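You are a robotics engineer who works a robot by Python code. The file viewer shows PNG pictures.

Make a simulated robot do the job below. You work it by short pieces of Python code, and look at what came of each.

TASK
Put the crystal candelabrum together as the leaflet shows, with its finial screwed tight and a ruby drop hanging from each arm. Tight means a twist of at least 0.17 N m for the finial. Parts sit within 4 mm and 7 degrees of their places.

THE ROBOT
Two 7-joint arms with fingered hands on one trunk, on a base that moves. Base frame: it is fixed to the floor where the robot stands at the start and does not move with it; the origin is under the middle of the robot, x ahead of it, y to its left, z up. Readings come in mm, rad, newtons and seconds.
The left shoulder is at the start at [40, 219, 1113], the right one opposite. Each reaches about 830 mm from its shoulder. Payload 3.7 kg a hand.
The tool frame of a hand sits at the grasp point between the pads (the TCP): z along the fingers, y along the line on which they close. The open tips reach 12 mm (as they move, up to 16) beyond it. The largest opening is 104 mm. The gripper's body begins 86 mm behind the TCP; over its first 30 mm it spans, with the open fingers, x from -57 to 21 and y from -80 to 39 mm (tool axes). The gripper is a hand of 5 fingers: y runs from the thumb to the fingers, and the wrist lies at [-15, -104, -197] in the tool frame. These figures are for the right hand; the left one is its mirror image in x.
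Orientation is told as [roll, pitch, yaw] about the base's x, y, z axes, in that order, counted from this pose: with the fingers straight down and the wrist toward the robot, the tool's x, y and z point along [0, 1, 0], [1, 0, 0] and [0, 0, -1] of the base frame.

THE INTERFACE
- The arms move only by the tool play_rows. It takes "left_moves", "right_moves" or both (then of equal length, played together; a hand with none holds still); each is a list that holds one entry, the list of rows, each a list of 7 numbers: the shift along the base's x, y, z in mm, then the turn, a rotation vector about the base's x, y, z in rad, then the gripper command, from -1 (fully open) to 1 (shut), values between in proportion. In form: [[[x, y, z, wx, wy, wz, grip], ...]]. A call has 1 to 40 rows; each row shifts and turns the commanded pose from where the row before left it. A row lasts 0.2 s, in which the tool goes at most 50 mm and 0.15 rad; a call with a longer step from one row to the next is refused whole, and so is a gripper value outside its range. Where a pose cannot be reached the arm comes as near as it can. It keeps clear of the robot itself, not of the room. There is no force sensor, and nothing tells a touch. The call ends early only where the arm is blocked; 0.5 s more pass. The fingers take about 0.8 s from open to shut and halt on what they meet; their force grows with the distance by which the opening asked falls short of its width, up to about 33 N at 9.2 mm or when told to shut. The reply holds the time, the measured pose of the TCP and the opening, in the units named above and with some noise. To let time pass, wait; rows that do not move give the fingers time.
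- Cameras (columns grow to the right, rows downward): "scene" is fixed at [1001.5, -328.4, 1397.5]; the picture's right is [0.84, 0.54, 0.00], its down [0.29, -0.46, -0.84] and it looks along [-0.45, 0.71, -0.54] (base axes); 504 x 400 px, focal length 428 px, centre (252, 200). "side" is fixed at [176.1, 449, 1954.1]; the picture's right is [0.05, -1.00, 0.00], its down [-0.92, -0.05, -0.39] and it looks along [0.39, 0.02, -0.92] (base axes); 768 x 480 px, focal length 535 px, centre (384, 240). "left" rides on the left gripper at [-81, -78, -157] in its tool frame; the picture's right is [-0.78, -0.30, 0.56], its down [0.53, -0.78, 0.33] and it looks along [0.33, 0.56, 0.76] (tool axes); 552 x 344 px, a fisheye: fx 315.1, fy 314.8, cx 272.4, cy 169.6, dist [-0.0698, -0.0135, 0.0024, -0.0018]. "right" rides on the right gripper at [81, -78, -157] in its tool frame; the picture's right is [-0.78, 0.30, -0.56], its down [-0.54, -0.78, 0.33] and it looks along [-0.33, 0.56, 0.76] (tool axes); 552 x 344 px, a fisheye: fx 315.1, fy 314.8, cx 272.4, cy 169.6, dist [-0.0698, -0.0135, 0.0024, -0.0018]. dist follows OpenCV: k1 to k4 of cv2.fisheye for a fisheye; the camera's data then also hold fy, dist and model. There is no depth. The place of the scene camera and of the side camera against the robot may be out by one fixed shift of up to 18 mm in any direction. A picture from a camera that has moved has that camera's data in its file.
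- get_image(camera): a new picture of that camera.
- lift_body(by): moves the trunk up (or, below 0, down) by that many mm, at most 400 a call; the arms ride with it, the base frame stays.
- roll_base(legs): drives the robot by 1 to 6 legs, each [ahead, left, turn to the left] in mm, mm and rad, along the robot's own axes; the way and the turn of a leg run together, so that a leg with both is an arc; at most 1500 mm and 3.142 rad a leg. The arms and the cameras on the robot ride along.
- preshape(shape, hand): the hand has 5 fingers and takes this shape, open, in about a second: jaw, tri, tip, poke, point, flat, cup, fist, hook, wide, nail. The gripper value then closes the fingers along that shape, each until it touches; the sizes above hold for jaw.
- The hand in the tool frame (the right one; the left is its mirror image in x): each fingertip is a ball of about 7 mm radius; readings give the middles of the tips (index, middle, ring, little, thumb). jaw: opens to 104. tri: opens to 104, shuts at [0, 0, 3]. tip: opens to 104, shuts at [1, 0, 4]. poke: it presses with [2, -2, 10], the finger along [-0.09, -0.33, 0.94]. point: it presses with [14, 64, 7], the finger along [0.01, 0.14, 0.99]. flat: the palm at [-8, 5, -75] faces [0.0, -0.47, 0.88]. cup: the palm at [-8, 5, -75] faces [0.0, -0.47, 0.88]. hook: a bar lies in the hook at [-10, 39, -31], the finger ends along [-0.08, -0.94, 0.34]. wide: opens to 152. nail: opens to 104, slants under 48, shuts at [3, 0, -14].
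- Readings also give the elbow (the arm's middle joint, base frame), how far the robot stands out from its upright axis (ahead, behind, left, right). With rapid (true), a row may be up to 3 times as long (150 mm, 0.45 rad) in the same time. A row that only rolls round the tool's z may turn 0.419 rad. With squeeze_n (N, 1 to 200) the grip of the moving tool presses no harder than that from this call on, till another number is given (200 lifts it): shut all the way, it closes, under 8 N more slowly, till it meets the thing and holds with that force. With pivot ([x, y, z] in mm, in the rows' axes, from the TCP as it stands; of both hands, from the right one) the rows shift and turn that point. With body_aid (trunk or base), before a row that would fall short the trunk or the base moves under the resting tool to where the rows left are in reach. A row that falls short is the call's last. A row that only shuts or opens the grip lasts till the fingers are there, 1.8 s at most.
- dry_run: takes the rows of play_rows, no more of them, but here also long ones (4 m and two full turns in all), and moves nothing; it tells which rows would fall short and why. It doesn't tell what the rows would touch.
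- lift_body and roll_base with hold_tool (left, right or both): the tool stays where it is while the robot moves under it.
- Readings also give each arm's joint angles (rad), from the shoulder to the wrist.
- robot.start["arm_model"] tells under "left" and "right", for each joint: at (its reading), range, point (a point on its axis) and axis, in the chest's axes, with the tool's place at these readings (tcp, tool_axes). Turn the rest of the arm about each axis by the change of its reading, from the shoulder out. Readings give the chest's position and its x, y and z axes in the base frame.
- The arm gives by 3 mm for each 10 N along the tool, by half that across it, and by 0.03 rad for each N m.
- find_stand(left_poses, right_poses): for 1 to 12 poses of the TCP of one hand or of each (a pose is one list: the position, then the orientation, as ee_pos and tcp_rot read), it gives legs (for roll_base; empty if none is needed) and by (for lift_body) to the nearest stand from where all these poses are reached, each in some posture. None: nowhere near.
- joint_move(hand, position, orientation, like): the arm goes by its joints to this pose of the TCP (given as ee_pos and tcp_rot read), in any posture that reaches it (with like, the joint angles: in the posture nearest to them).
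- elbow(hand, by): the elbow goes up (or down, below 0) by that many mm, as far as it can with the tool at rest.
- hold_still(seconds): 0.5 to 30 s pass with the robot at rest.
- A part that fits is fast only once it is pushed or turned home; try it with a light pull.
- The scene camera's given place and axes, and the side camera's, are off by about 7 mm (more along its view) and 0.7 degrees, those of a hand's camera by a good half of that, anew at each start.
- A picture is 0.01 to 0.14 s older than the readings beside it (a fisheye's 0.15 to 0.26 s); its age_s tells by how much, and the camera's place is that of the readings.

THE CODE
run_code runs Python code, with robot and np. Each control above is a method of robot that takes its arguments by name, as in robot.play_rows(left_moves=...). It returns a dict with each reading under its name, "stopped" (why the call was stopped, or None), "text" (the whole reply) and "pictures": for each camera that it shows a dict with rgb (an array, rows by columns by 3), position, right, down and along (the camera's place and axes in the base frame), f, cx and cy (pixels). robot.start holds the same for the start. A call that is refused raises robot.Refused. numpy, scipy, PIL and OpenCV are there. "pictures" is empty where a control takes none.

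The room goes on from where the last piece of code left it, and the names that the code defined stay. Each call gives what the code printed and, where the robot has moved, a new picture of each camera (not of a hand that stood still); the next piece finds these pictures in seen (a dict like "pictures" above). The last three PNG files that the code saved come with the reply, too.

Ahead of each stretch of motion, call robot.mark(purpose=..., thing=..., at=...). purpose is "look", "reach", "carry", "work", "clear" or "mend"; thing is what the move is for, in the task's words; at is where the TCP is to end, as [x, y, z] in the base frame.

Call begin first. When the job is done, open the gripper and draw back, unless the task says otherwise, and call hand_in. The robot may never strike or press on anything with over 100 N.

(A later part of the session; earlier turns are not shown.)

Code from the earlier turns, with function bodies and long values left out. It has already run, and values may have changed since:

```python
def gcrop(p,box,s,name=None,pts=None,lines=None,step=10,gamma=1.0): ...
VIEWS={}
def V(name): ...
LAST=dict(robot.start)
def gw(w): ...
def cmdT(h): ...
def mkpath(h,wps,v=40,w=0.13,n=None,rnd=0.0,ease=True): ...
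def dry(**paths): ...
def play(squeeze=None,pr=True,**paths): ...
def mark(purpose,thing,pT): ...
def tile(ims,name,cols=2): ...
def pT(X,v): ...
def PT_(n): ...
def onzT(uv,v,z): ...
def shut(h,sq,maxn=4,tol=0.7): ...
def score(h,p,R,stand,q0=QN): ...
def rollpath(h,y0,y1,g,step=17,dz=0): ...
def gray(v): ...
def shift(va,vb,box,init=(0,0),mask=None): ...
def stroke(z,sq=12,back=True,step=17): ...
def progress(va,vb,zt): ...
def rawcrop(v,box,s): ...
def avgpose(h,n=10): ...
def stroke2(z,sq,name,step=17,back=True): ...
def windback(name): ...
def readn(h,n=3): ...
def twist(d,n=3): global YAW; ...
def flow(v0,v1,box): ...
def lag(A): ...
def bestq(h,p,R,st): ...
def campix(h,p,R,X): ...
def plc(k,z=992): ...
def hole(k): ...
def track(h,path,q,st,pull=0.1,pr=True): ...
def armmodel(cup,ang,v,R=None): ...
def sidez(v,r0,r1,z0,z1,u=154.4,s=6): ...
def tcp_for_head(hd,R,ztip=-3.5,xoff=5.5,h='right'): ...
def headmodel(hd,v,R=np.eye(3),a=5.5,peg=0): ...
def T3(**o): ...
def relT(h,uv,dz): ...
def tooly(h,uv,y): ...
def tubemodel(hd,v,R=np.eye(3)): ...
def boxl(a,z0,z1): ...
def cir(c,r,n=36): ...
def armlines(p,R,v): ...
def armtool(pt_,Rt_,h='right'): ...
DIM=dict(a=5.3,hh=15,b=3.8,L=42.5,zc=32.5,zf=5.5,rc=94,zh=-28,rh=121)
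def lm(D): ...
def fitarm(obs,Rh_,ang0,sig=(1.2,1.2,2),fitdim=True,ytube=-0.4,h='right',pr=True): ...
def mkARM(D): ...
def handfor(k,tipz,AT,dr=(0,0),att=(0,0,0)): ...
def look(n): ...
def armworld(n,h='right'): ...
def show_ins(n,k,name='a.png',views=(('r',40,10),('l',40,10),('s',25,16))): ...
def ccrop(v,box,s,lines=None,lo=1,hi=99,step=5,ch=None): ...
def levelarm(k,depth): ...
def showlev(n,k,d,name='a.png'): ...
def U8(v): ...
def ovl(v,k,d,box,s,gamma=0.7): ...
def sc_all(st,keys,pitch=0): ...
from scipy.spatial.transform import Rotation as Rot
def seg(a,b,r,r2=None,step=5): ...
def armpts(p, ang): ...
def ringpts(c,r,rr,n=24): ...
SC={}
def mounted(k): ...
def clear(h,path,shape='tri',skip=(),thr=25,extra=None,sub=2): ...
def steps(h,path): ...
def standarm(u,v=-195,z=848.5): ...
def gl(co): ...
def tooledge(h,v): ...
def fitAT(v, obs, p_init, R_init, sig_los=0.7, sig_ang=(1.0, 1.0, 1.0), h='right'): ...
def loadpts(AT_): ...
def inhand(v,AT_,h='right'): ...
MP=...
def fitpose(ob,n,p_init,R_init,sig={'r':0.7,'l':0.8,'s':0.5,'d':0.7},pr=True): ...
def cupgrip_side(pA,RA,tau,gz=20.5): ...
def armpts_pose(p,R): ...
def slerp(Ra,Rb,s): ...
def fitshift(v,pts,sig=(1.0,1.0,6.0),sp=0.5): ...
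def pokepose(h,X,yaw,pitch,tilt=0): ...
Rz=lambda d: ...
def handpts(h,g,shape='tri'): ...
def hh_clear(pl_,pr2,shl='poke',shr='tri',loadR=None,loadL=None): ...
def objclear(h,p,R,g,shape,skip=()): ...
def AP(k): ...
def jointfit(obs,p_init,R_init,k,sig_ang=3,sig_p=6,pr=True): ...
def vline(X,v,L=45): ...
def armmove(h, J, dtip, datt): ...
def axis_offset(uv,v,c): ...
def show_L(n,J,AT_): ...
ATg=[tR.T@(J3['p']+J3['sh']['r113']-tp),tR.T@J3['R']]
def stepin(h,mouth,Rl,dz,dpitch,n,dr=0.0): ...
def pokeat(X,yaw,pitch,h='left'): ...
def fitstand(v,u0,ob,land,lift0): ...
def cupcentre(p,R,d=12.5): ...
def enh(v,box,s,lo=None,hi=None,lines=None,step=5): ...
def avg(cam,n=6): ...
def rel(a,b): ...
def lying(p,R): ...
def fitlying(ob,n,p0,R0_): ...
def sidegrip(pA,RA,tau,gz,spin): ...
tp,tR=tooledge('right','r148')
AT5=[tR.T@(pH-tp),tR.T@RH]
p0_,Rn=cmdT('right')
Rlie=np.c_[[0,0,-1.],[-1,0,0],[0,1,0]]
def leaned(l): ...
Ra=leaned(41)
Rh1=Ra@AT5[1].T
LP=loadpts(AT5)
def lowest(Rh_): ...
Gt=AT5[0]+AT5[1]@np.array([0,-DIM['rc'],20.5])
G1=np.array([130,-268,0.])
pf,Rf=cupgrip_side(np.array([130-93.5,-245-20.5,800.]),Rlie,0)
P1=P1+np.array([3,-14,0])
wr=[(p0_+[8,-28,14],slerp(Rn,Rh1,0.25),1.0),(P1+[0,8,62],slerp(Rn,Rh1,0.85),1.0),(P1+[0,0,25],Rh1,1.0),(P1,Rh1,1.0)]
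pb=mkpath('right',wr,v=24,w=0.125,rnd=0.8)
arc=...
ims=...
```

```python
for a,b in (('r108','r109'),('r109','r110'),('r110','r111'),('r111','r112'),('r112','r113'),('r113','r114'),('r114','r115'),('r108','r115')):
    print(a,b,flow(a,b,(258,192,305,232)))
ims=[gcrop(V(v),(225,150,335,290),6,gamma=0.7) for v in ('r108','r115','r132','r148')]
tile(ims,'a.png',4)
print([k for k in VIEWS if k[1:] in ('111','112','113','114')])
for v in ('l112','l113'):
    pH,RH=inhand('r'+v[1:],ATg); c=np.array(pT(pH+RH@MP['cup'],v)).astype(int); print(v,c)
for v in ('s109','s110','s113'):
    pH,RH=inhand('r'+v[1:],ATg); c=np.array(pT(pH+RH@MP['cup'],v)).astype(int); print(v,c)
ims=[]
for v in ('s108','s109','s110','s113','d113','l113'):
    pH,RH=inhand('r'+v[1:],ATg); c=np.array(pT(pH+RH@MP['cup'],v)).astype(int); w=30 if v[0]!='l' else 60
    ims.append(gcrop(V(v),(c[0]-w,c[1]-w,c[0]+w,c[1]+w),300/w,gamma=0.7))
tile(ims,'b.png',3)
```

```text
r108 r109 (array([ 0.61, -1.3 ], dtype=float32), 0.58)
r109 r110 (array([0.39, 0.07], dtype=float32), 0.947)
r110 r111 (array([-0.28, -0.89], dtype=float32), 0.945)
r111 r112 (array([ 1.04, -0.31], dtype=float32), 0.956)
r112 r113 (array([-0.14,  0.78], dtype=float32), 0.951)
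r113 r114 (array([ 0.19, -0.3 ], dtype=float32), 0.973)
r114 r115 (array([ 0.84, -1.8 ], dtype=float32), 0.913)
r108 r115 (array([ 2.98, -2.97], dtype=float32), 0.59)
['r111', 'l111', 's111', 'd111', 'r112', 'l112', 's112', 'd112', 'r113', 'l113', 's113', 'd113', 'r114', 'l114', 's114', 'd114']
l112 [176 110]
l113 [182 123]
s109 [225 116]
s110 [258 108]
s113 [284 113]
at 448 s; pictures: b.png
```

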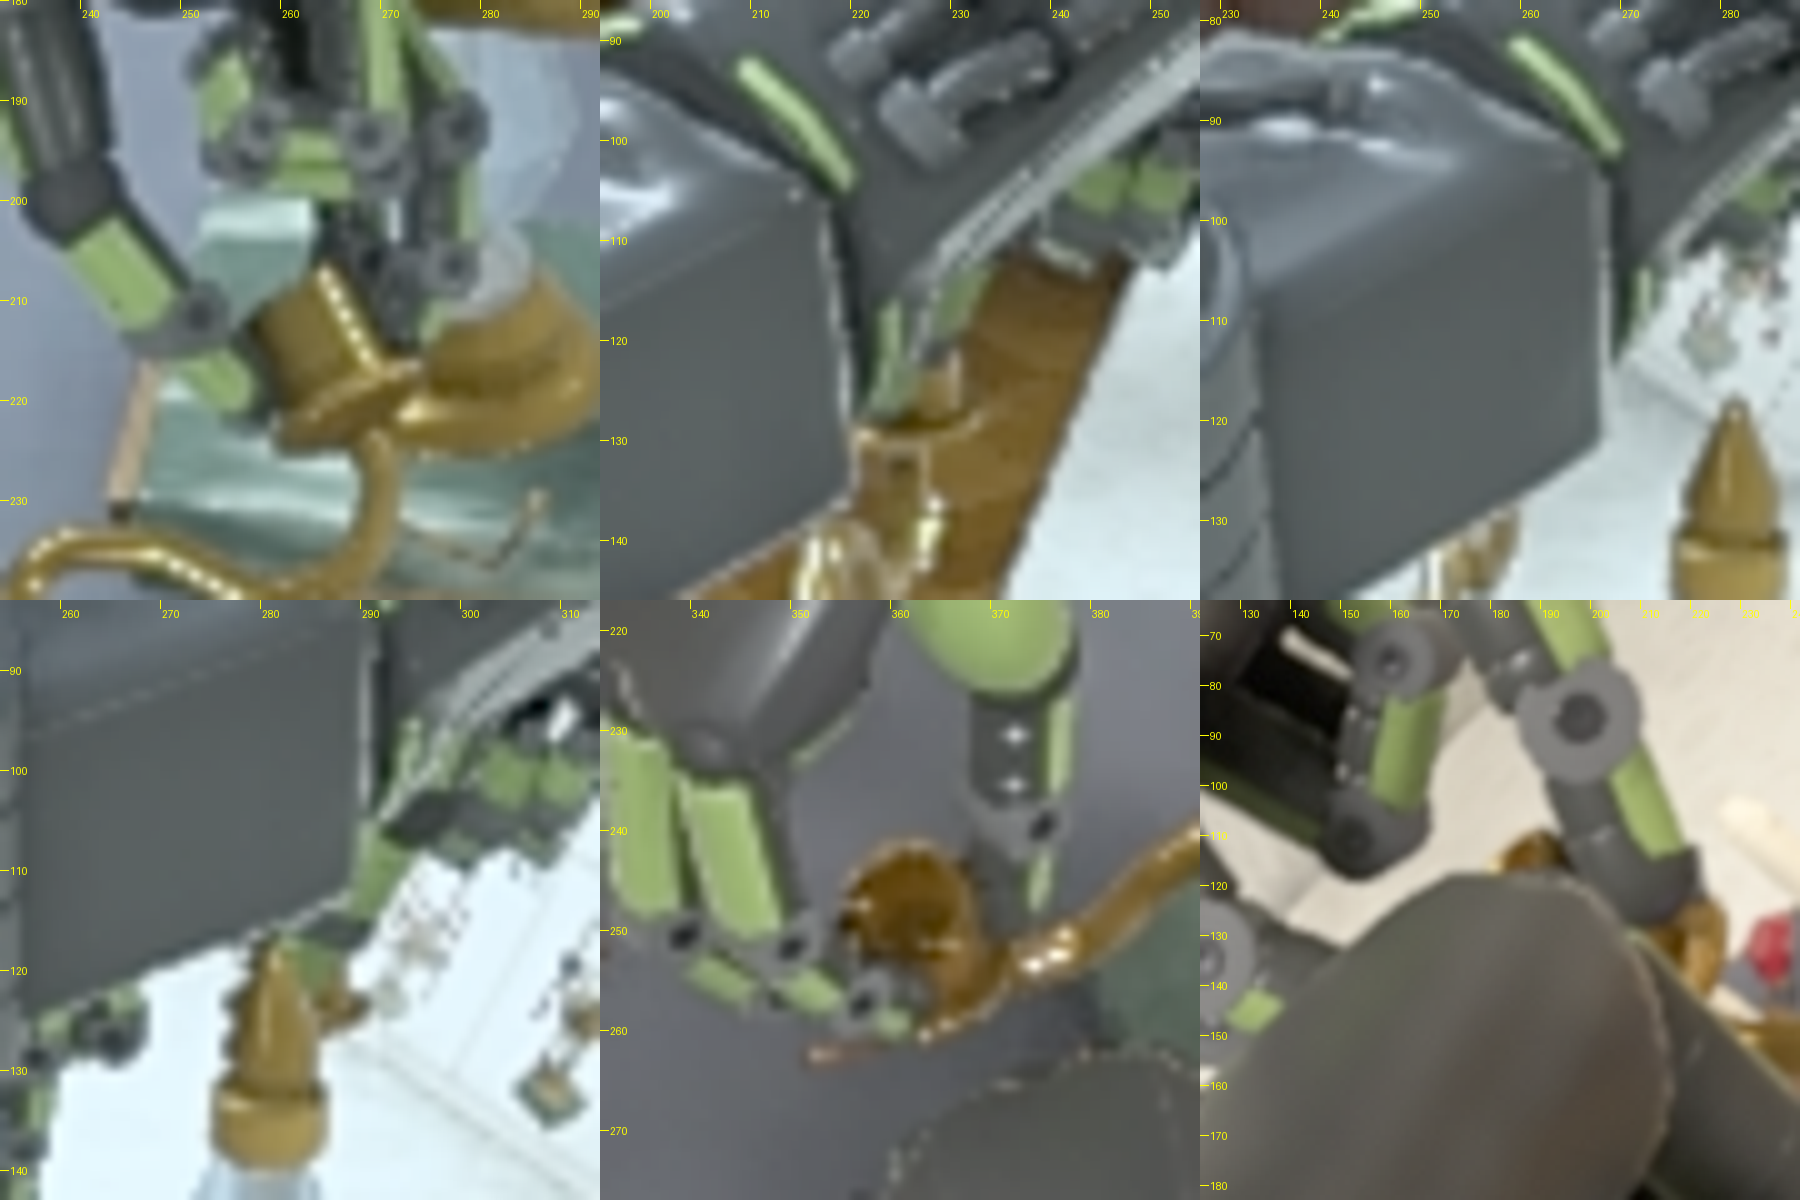

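View /workdir/runs/start0/a.png

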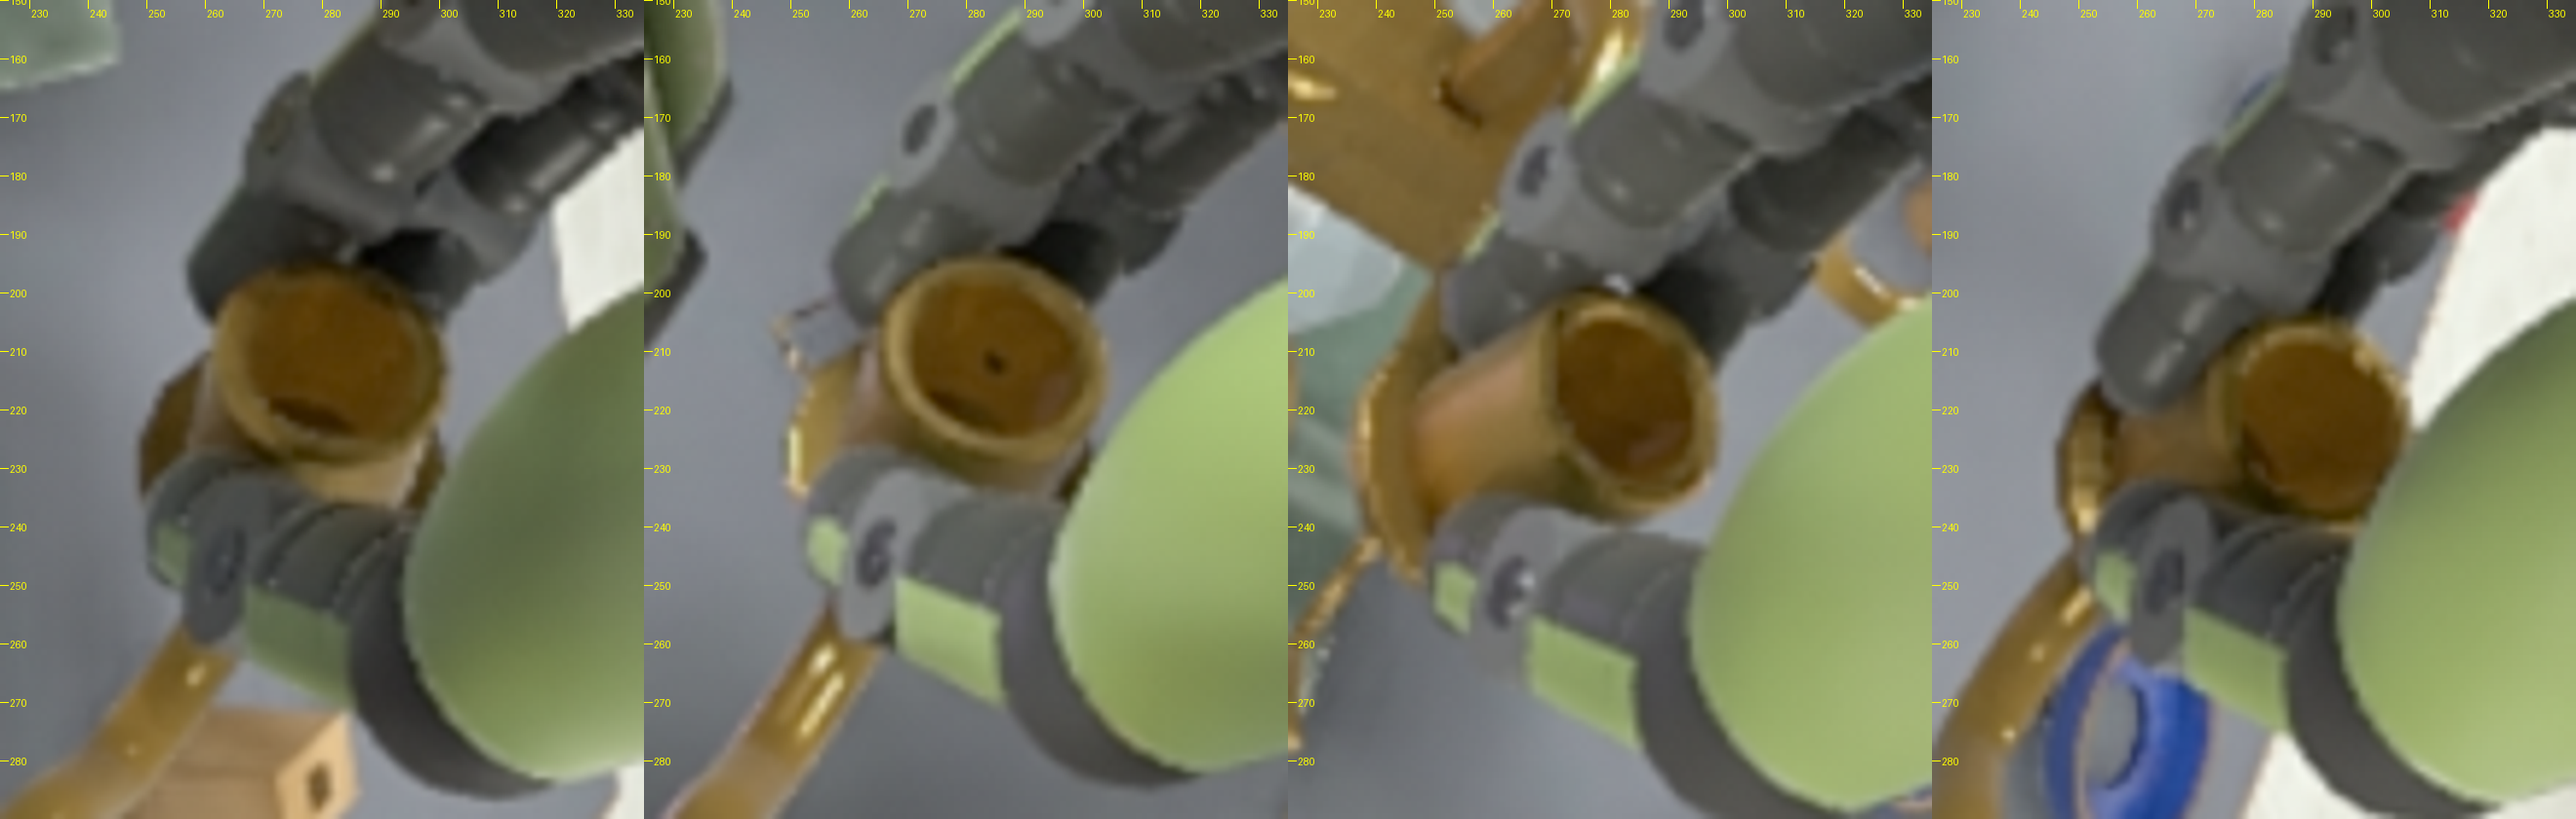

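```python
ob={'cup':{'s':(343.5,330)},'fl':{'s':(335.5,338),'r':(282.5,271)},'ht':{'s':(335.5,359.7),'r':(292.5,294),'d':(534.3,169)},'hb':{'s':(323.5,357.5),'r':(280.5,308),'d':(536,176)},'tip':{'s':(275.8,327),'d':(530,213.5)},'head':{'s':(290.5,313.5),'r':(194,319),'d':(511.5,210)}}
Rg=Rz(-33)@Rlie
pY,RY=fitpose(ob,150,np.array([55,-280,797.]),Rg); print(np.round(pY,1),'\n',np.round(RY,2),np.round(pY+RY@MP['cup'],1),np.round(pY+RY@MP['fl'],1))
SC['lying']=lying(pY,RY)
ims=[gcrop(V('r150'),(160,220,330,344),5.5,gamma=0.8,lines=armlines(pY,RY,'r150')),gcrop(V('s150'),(265,295,365,370),9,gamma=0.8,lines=armlines(pY,RY,'s150'))]
tile(ims,'a.png',2)
for tau in (40,48,54):
    pk,Rk=cupgrip_side(pY,RY,tau,18.8); pk=pk+Rk[:,2]
    s=score('right',pk,Rk,(-425,99.5,1158,0)); print(tau,np.round(pk,1),round(float(s[0]),2),np.round(s[1],2)); 
    clear('right',[(pk+[0,0,60],Rk,gw(40)),(pk-25*Rk[:,2],Rk,gw(40)),(pk,Rk,gw(40))],thr=40,sub=1)
```

```text
res [ 0.6 -2.6 -1.9  0.2 -0.5  0.6  0.6  0.8  0.1 -0.7  0.8 -1.1  0.9  2.   0.4  0.3  1.9 -1.4 -1.  -1.6 -1.2 -0.1  0.1 -1.3 -2.  -0.2  2.2 -2.1]
[  54.5 -277.3  799.8] 
 [[ 0.12 -0.79  0.61]
 [ 0.01  0.61  0.79]
 [-0.99 -0.09  0.08]] [ 147.2 -309.6  811.1] [ 131.3 -330.2  809. ]
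40 [ 140.2 -318.4  812.1] 0.33 [ 0.77  0.46 -0.64  1.2  -0.21 -1.68  0.71]
right 3 rows; close: {'mat': (10.4, 'index', 3), 'lying': (5.4, 'middle', 3)}
48 [ 140.4 -318.2  811.9] 0.31 [ 0.81  0.39 -0.68  1.07 -0.3  -1.7   0.66]
right 3 rows; close: {'mat': (9.6, 'index', 3), 'stand4': (33.5, 'thumb', 3), 'lying': (6.2, 'middle', 3)}
54 [ 140.5 -318.   811.7] 0.3 [ 0.85  0.34 -0.72  0.96 -0.37 -1.71  0.64]
right 3 rows; close: {'mat': (9.0, 'index', 3), 'stand4': (25.4, 'thumb', 3), 'lying': (6.8, 'middle', 3)}
at 448 s; pictures: a.png
```

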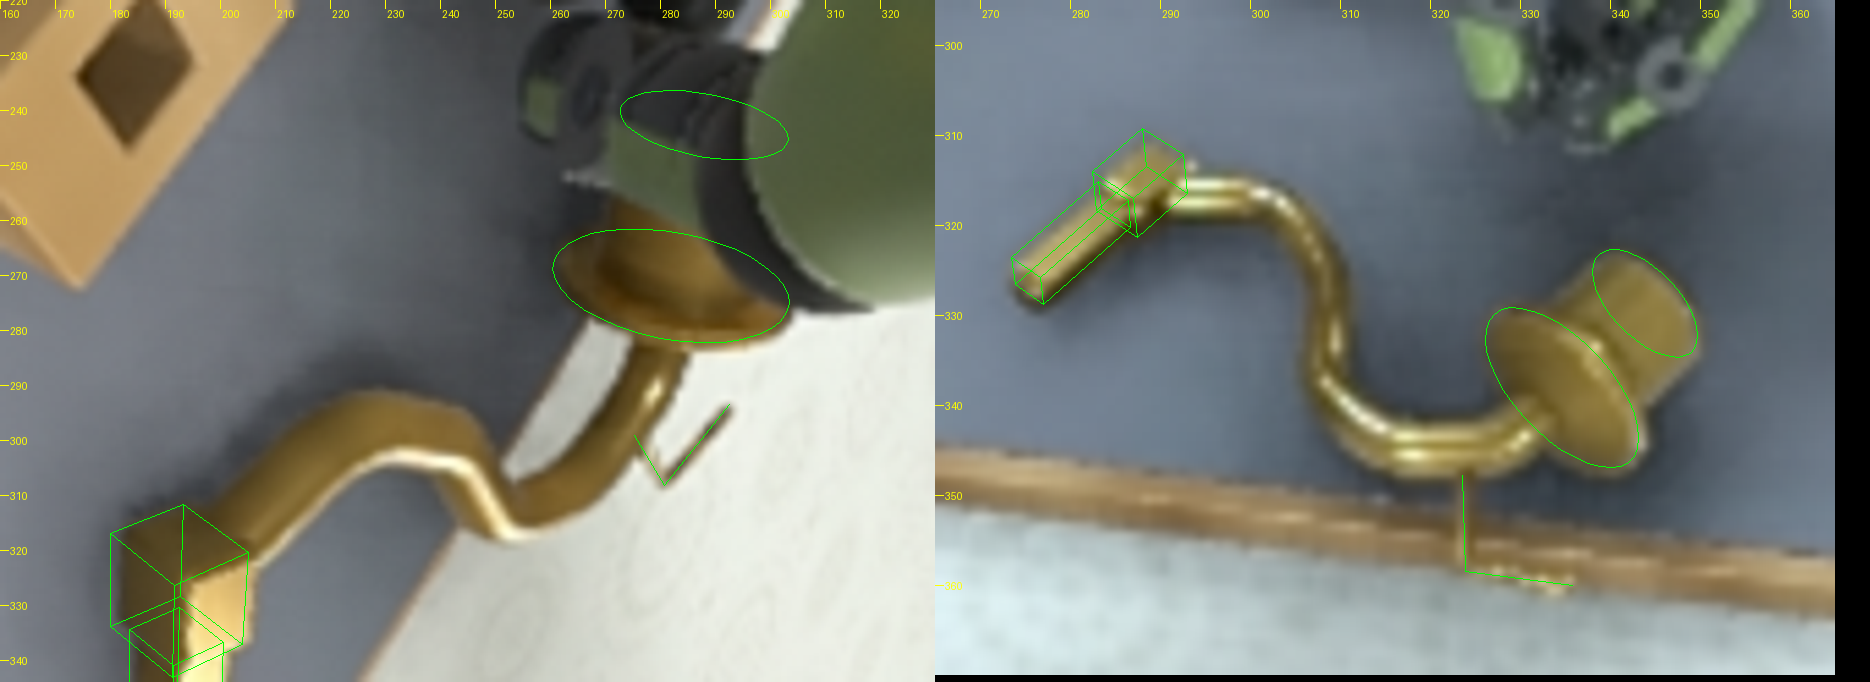

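```python
pk,Rk=cupgrip_side(pY,RY,54,18.8); pk=pk+Rk[:,2]
g=gw(40); prek=pk-27*Rk[:,2]
p0_,Rn=cmdT('right')
pb=mkpath('right',[(p0_+[10,-8,12],slerp(Rn,Rk,0.35),g),(prek+[2,4,8],slerp(Rn,Rk,0.85),g),(prek,Rk,g)],v=14,w=0.11,rnd=0.7)
clear('right',pb,thr=25); print(dry(right=pb+[(pk,Rk,g)]).split('\n')[0], steps('right',pb))
mark('mend','arm',prek)
play(right=pb+[pb[-1]]); look(151); print(LAST['right_fingertips'])
tp,tR=tooledge('right','r151')
tips=[tp+tR@np.array(t) for t in np.array(LAST['right_fingertips'])[[0,1,4]]]
ims=[gcrop(V('r151'),(180,170,340,344),5.3,gamma=0.8,lines=armlines(pY,RY,'r151'),pts=[pT(t,'r151') for t in tips]),gcrop(V('s151'),(265,270,385,370),8,gamma=0.8,lines=armlines(pY,RY,'s151'),pts=[pT(t,'s151') for t in tips])]
tile(ims,'a.png',2)
```

```text
right 11 rows; close: {'mat': (16.2, 'index', 1), 'stand4': (15.5, 'index', 1), 'lying': (15.2, 'index', 11)}
every row is in reach (7.2, 0.099)
t=450.7 right T [ 152.68 -299.99  827.7 ] d [ 0.89  0.84 -1.48] drot [0.16 0.07 0.04] w 40.4 q [ 1.26  0.41 -1.69  0.87  0.5  -1.68  1.03] elb [-104. -228. 1059.] chest 1159.8
[[8.2, 26.6, 4.9], [-9.1, 26.8, 3.7], [-25.4, -6.2, -54.4], [-35.7, -7.9, -61.6], [-0.4, -28.3, 2.5]]
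at 451 s; pictures: scene, right, side, a.png
```

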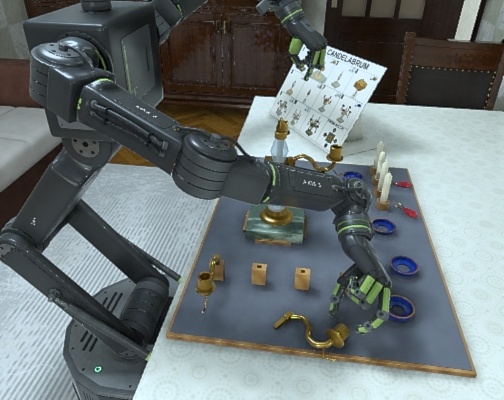

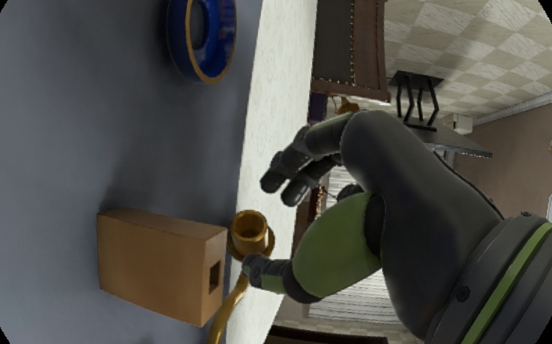

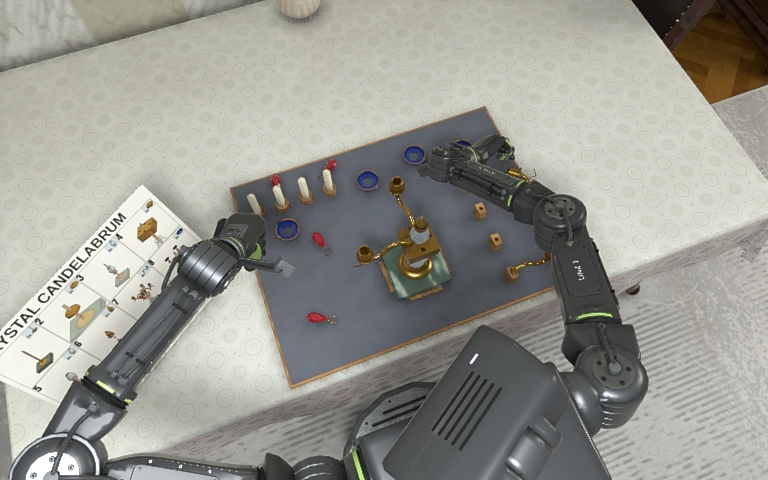

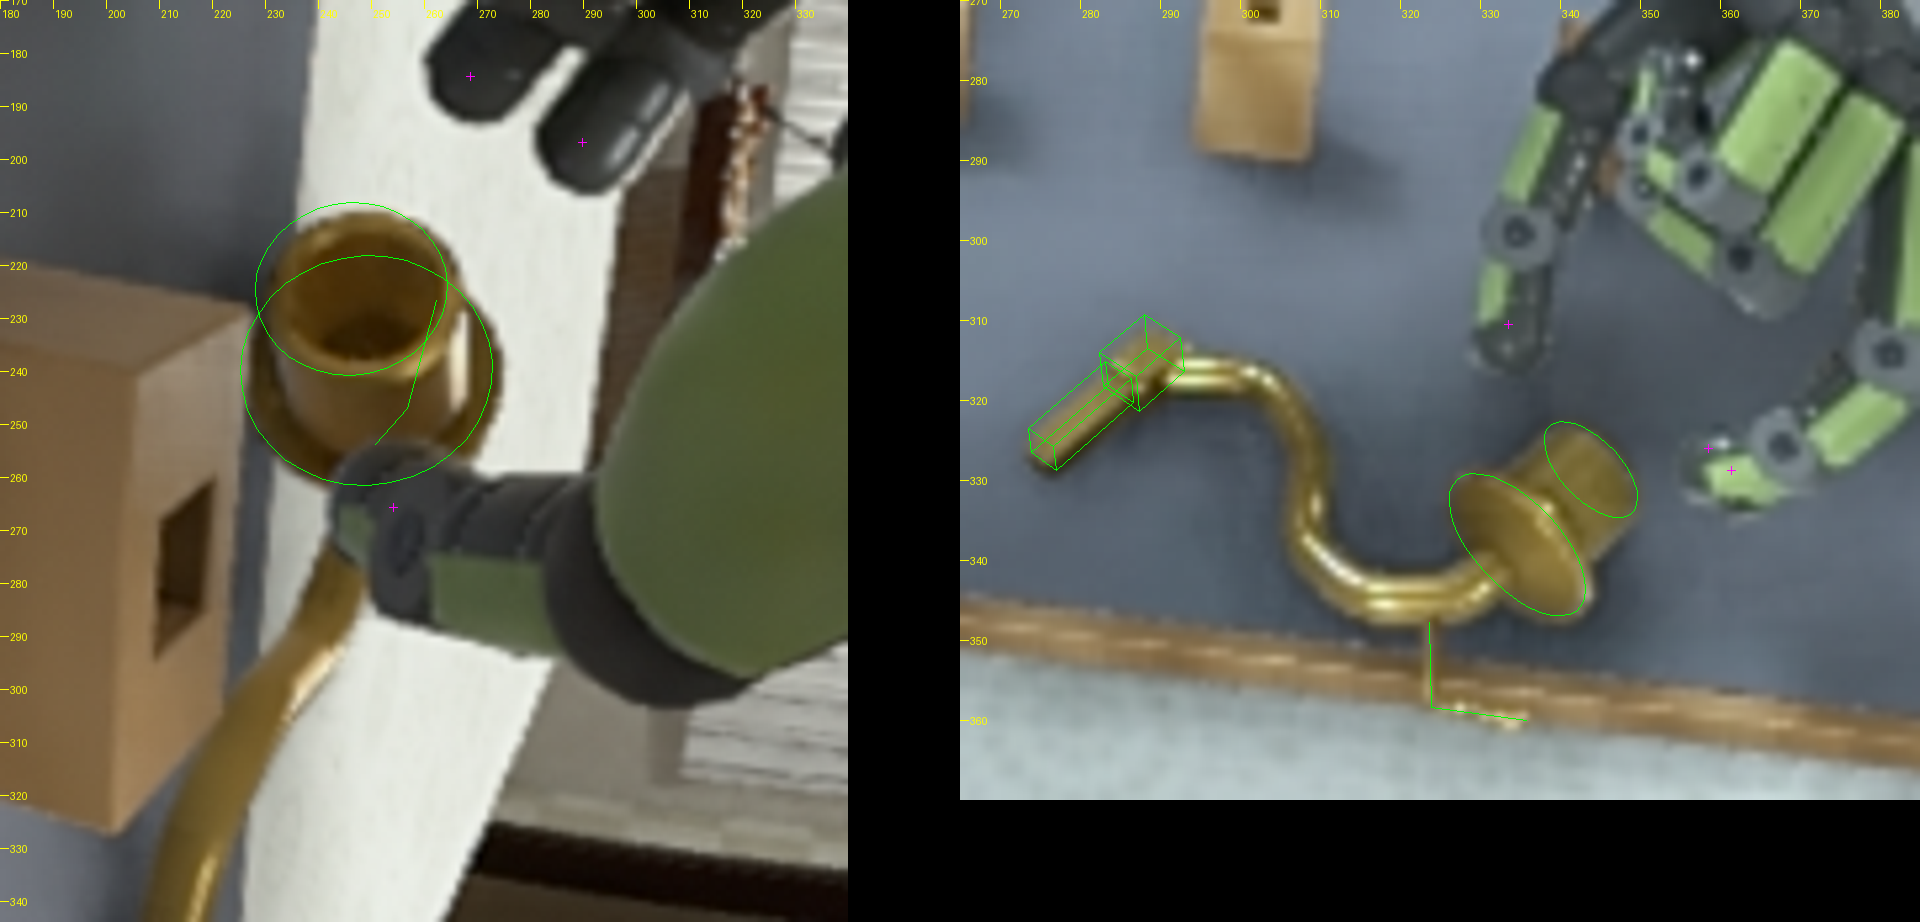

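```python
x,r_=fitshift('r151',[(pY+RY@MP['cup'],(248.6,225.6)),(pY+RY@MP['fl'],(250.8,240.5))],sig=(1.2,1.2,2.5)); print(np.round(x,1),r_)
pk,Rk=cupgrip_side(pY+x,RY,54,18.8); pk=pk+Rk[:,2]
p0_,Rn=cmdT('right'); tgt=p0_+(pk-tp); print(np.round(pk-tp,1))
mark('mend','arm',tgt)
pb=mkpath('right',[(tgt,Rn,gw(36))],v=10)
play(right=pb+[pb[-1]]); look(152); print(LAST['right_fingertips'])
tp,tR=tooledge('right','r152')
tips=[tp+tR@np.array(t) for t in np.array(LAST['right_fingertips'])[[0,1,4]]]
ims=[gcrop(V('r152'),(220,160,340,280),7.5,gamma=0.8,lines=armlines(pY+x,RY,'r152'),pts=[pT(t,'r152') for t in tips]),gcrop(V('s152'),(305,295,375,360),14,gamma=0.8,lines=armlines(pY,RY,'s152'),pts=[pT(t-x,'s152') for t in tips])]
tile(ims,'a.png',2)
print([np.round(RY.T@(t-pY-x)-MP['cup'],1) for t in tips])
```

```text
[-0.6  0.   1.6] [-0.5 -0.2  0.4  0.1 -0.5  0.   0.6]
[-12.3 -18.5 -15.7]
t=452.2 right T [ 139.02 -318.04  813.3 ] d [-0.49  1.3  -0.15] drot [0.16 0.07 0.04] w 37.2 q [ 1.23  0.47 -1.7   0.93  0.49 -1.66  1.06] elb [-116. -246. 1053.] chest 1159.8
[[8.2, 26.3, 4.3], [-9.2, 25.3, 4.0], [-25.4, -6.2, -54.4], [-35.7, -7.9, -61.6], [0.0, -25.4, 3.7]]
[array([  8.2, -25.1, -11.3]), array([ -6.1, -24.2, -21.3]), array([  1. ,  26.5, -15.7])]
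at 452 s; pictures: scene, right, side, a.png
```

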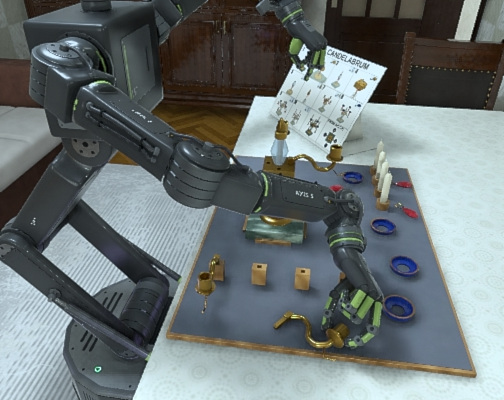

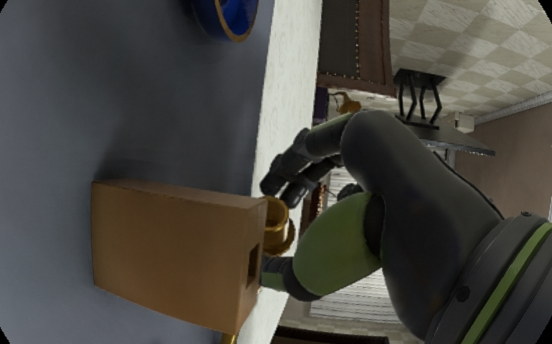

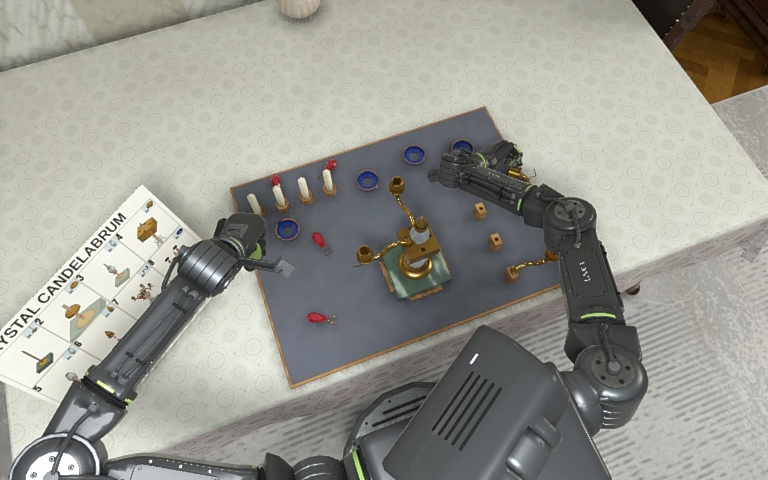

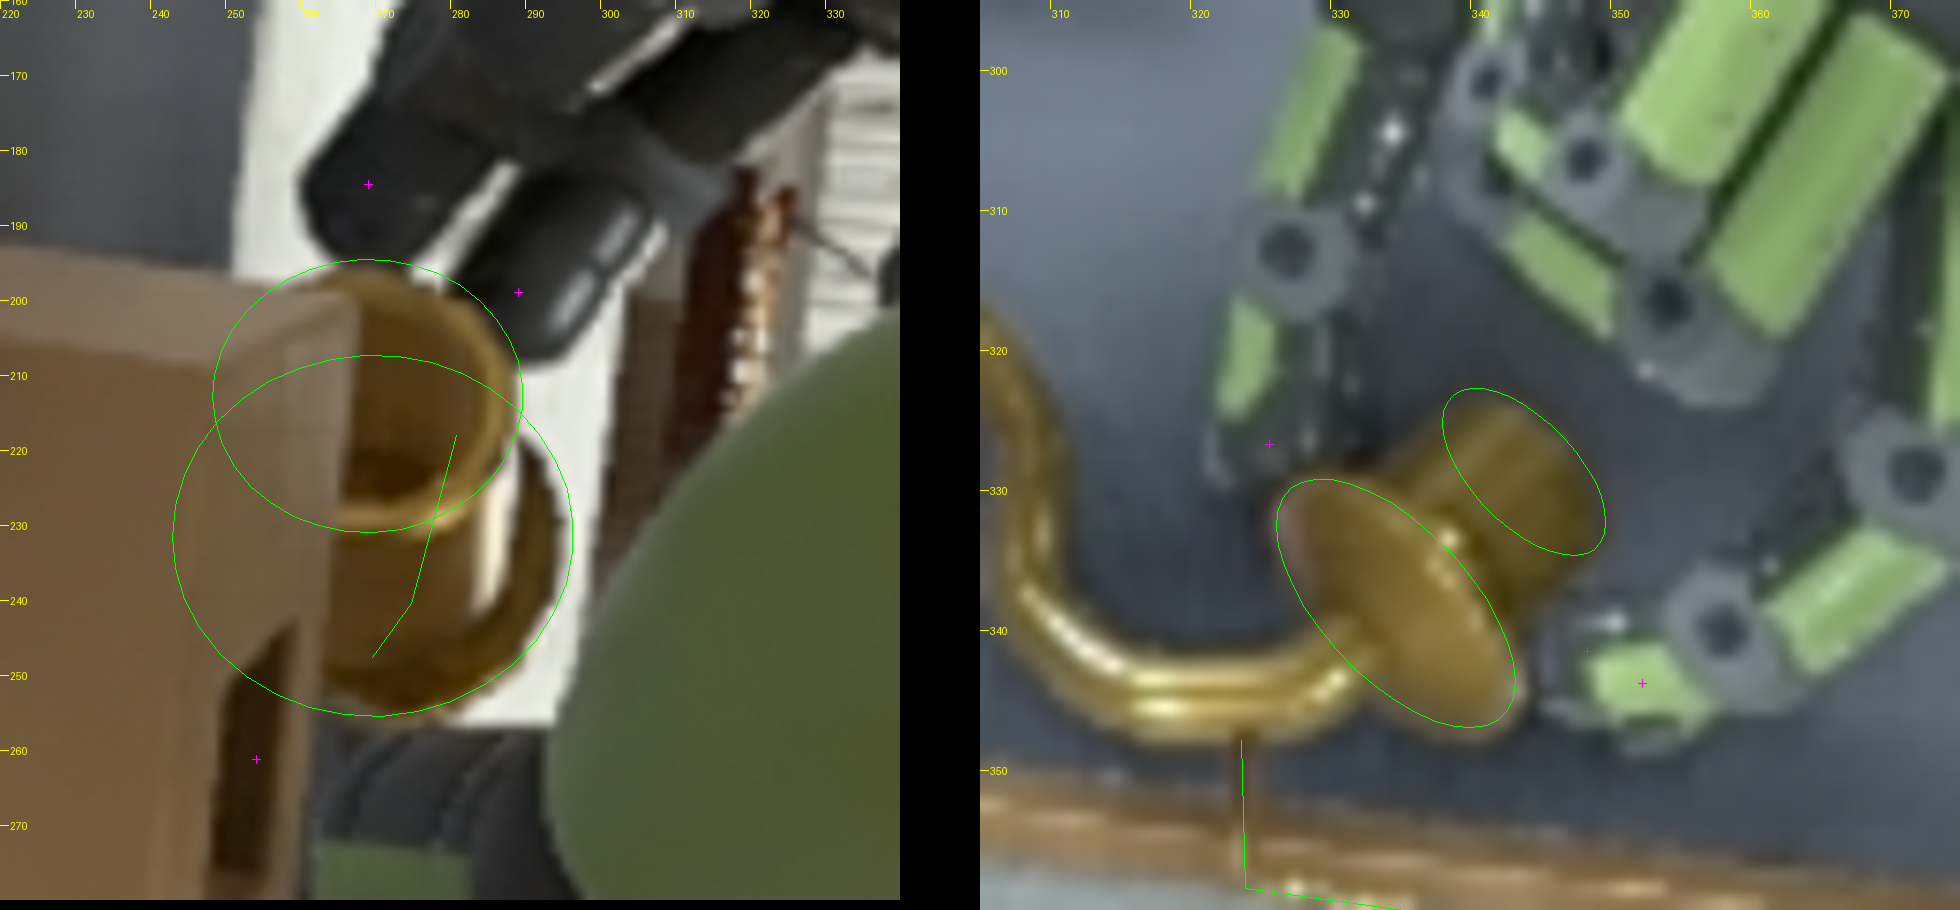

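```python
p0_,Rn=cmdT('right'); tgt=p0_+0.8*RY[:,2]
mark('mend','arm',tgt)
play(right=[(tgt,Rn,gw(31))],pr=False)
shut('right',22)
look(153)
ims=[gcrop(V('r153'),(220,160,340,280),7.5,gamma=0.8),gcrop(V('s153'),(305,295,375,360),14,gamma=0.7)]
tile(ims,'b.png',2)
```

```text
widths [17.1, 16.9] [[9.0, 13.8, 3.2], [-9.2, 17.5, 3.2], [-25.4, -6.3, -64.2], [-35.9, -7.3, -69.3], [-1.1, -13.7, 1.4]]
t=454.9 right T [ 140.18 -317.91  813.  ] d [ 0.19  0.8  -0.51] drot [0.14 0.23 0.08] w 16.9 q [ 1.23  0.46 -1.69  0.93  0.49 -1.66  1.06] elb [-112. -245. 1052.] chest 1159.8
at 455 s; pictures: scene, right, side, b.png
```

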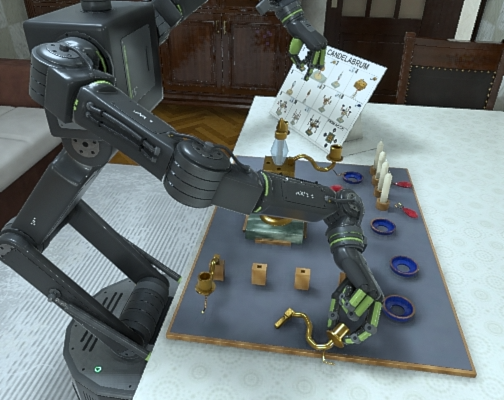

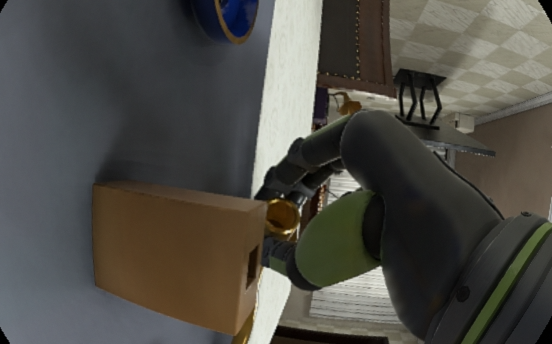

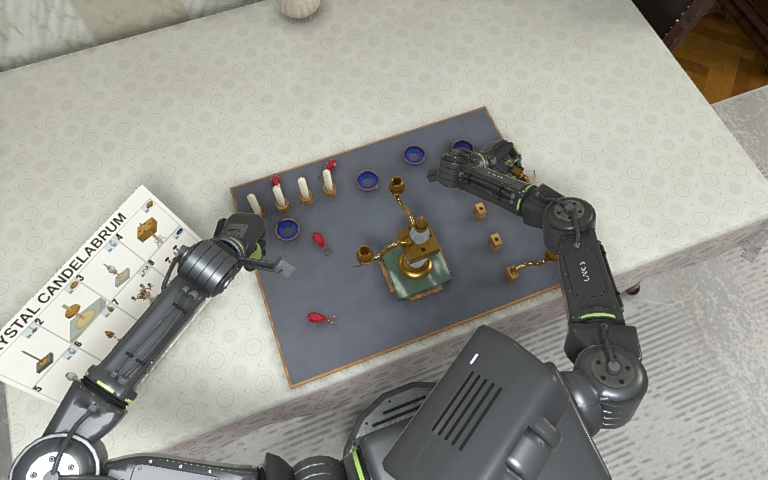

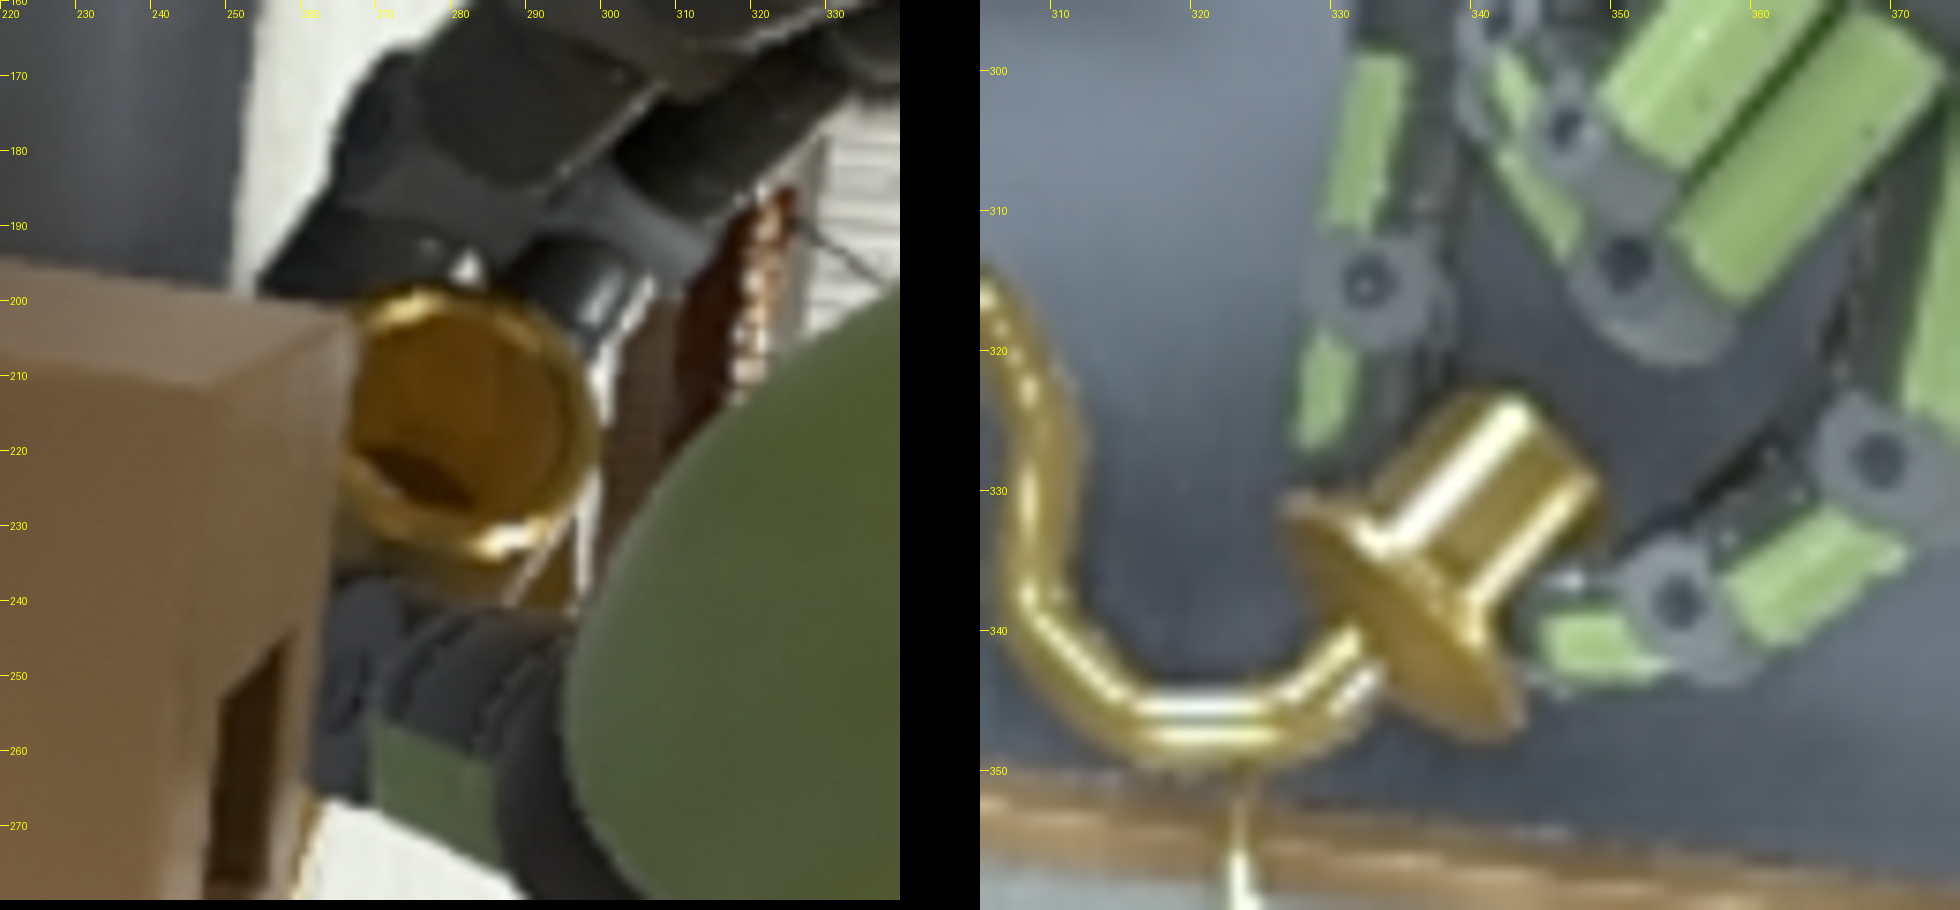

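```python
p0_,Rk=cmdT('right')
mark('mend','arm',p0_+np.array([0,0,70]))
pb=[(p0_+np.array([0,0,d]),Rk,1.0) for d in [3,10,22,37,52,64,70,70]]
play(right=pb)
look(154); print(LAST['right_fingertips'])
print(flow('r153','r154',(268,197,303,235)))
ims=[gcrop(V('r154'),(180,160,340,344),5,gamma=0.8),gcrop(V('s154'),(270,255,380,345),10,gamma=0.7)]
tile(ims,'a.png',2)
```

```text
t=456.8 right T [ 141.01 -317.08  882.1 ] d [ 1.01  1.63 -1.41] drot [ 0.25 -0.    0.05] w 15.4 q [ 1.35  0.55 -1.68  1.1   0.52 -1.78  1.  ] elb [-118. -271. 1091.] chest 1159.6
[[8.4, 13.0, 3.2], [-8.9, 16.8, 3.5], [-25.0, -3.6, -65.7], [-37.5, -5.1, -70.0], [0.1, -14.4, 3.0]]
(array([-1.09,  1.36], dtype=float32), 0.659)
at 457 s; pictures: scene, right, side
```

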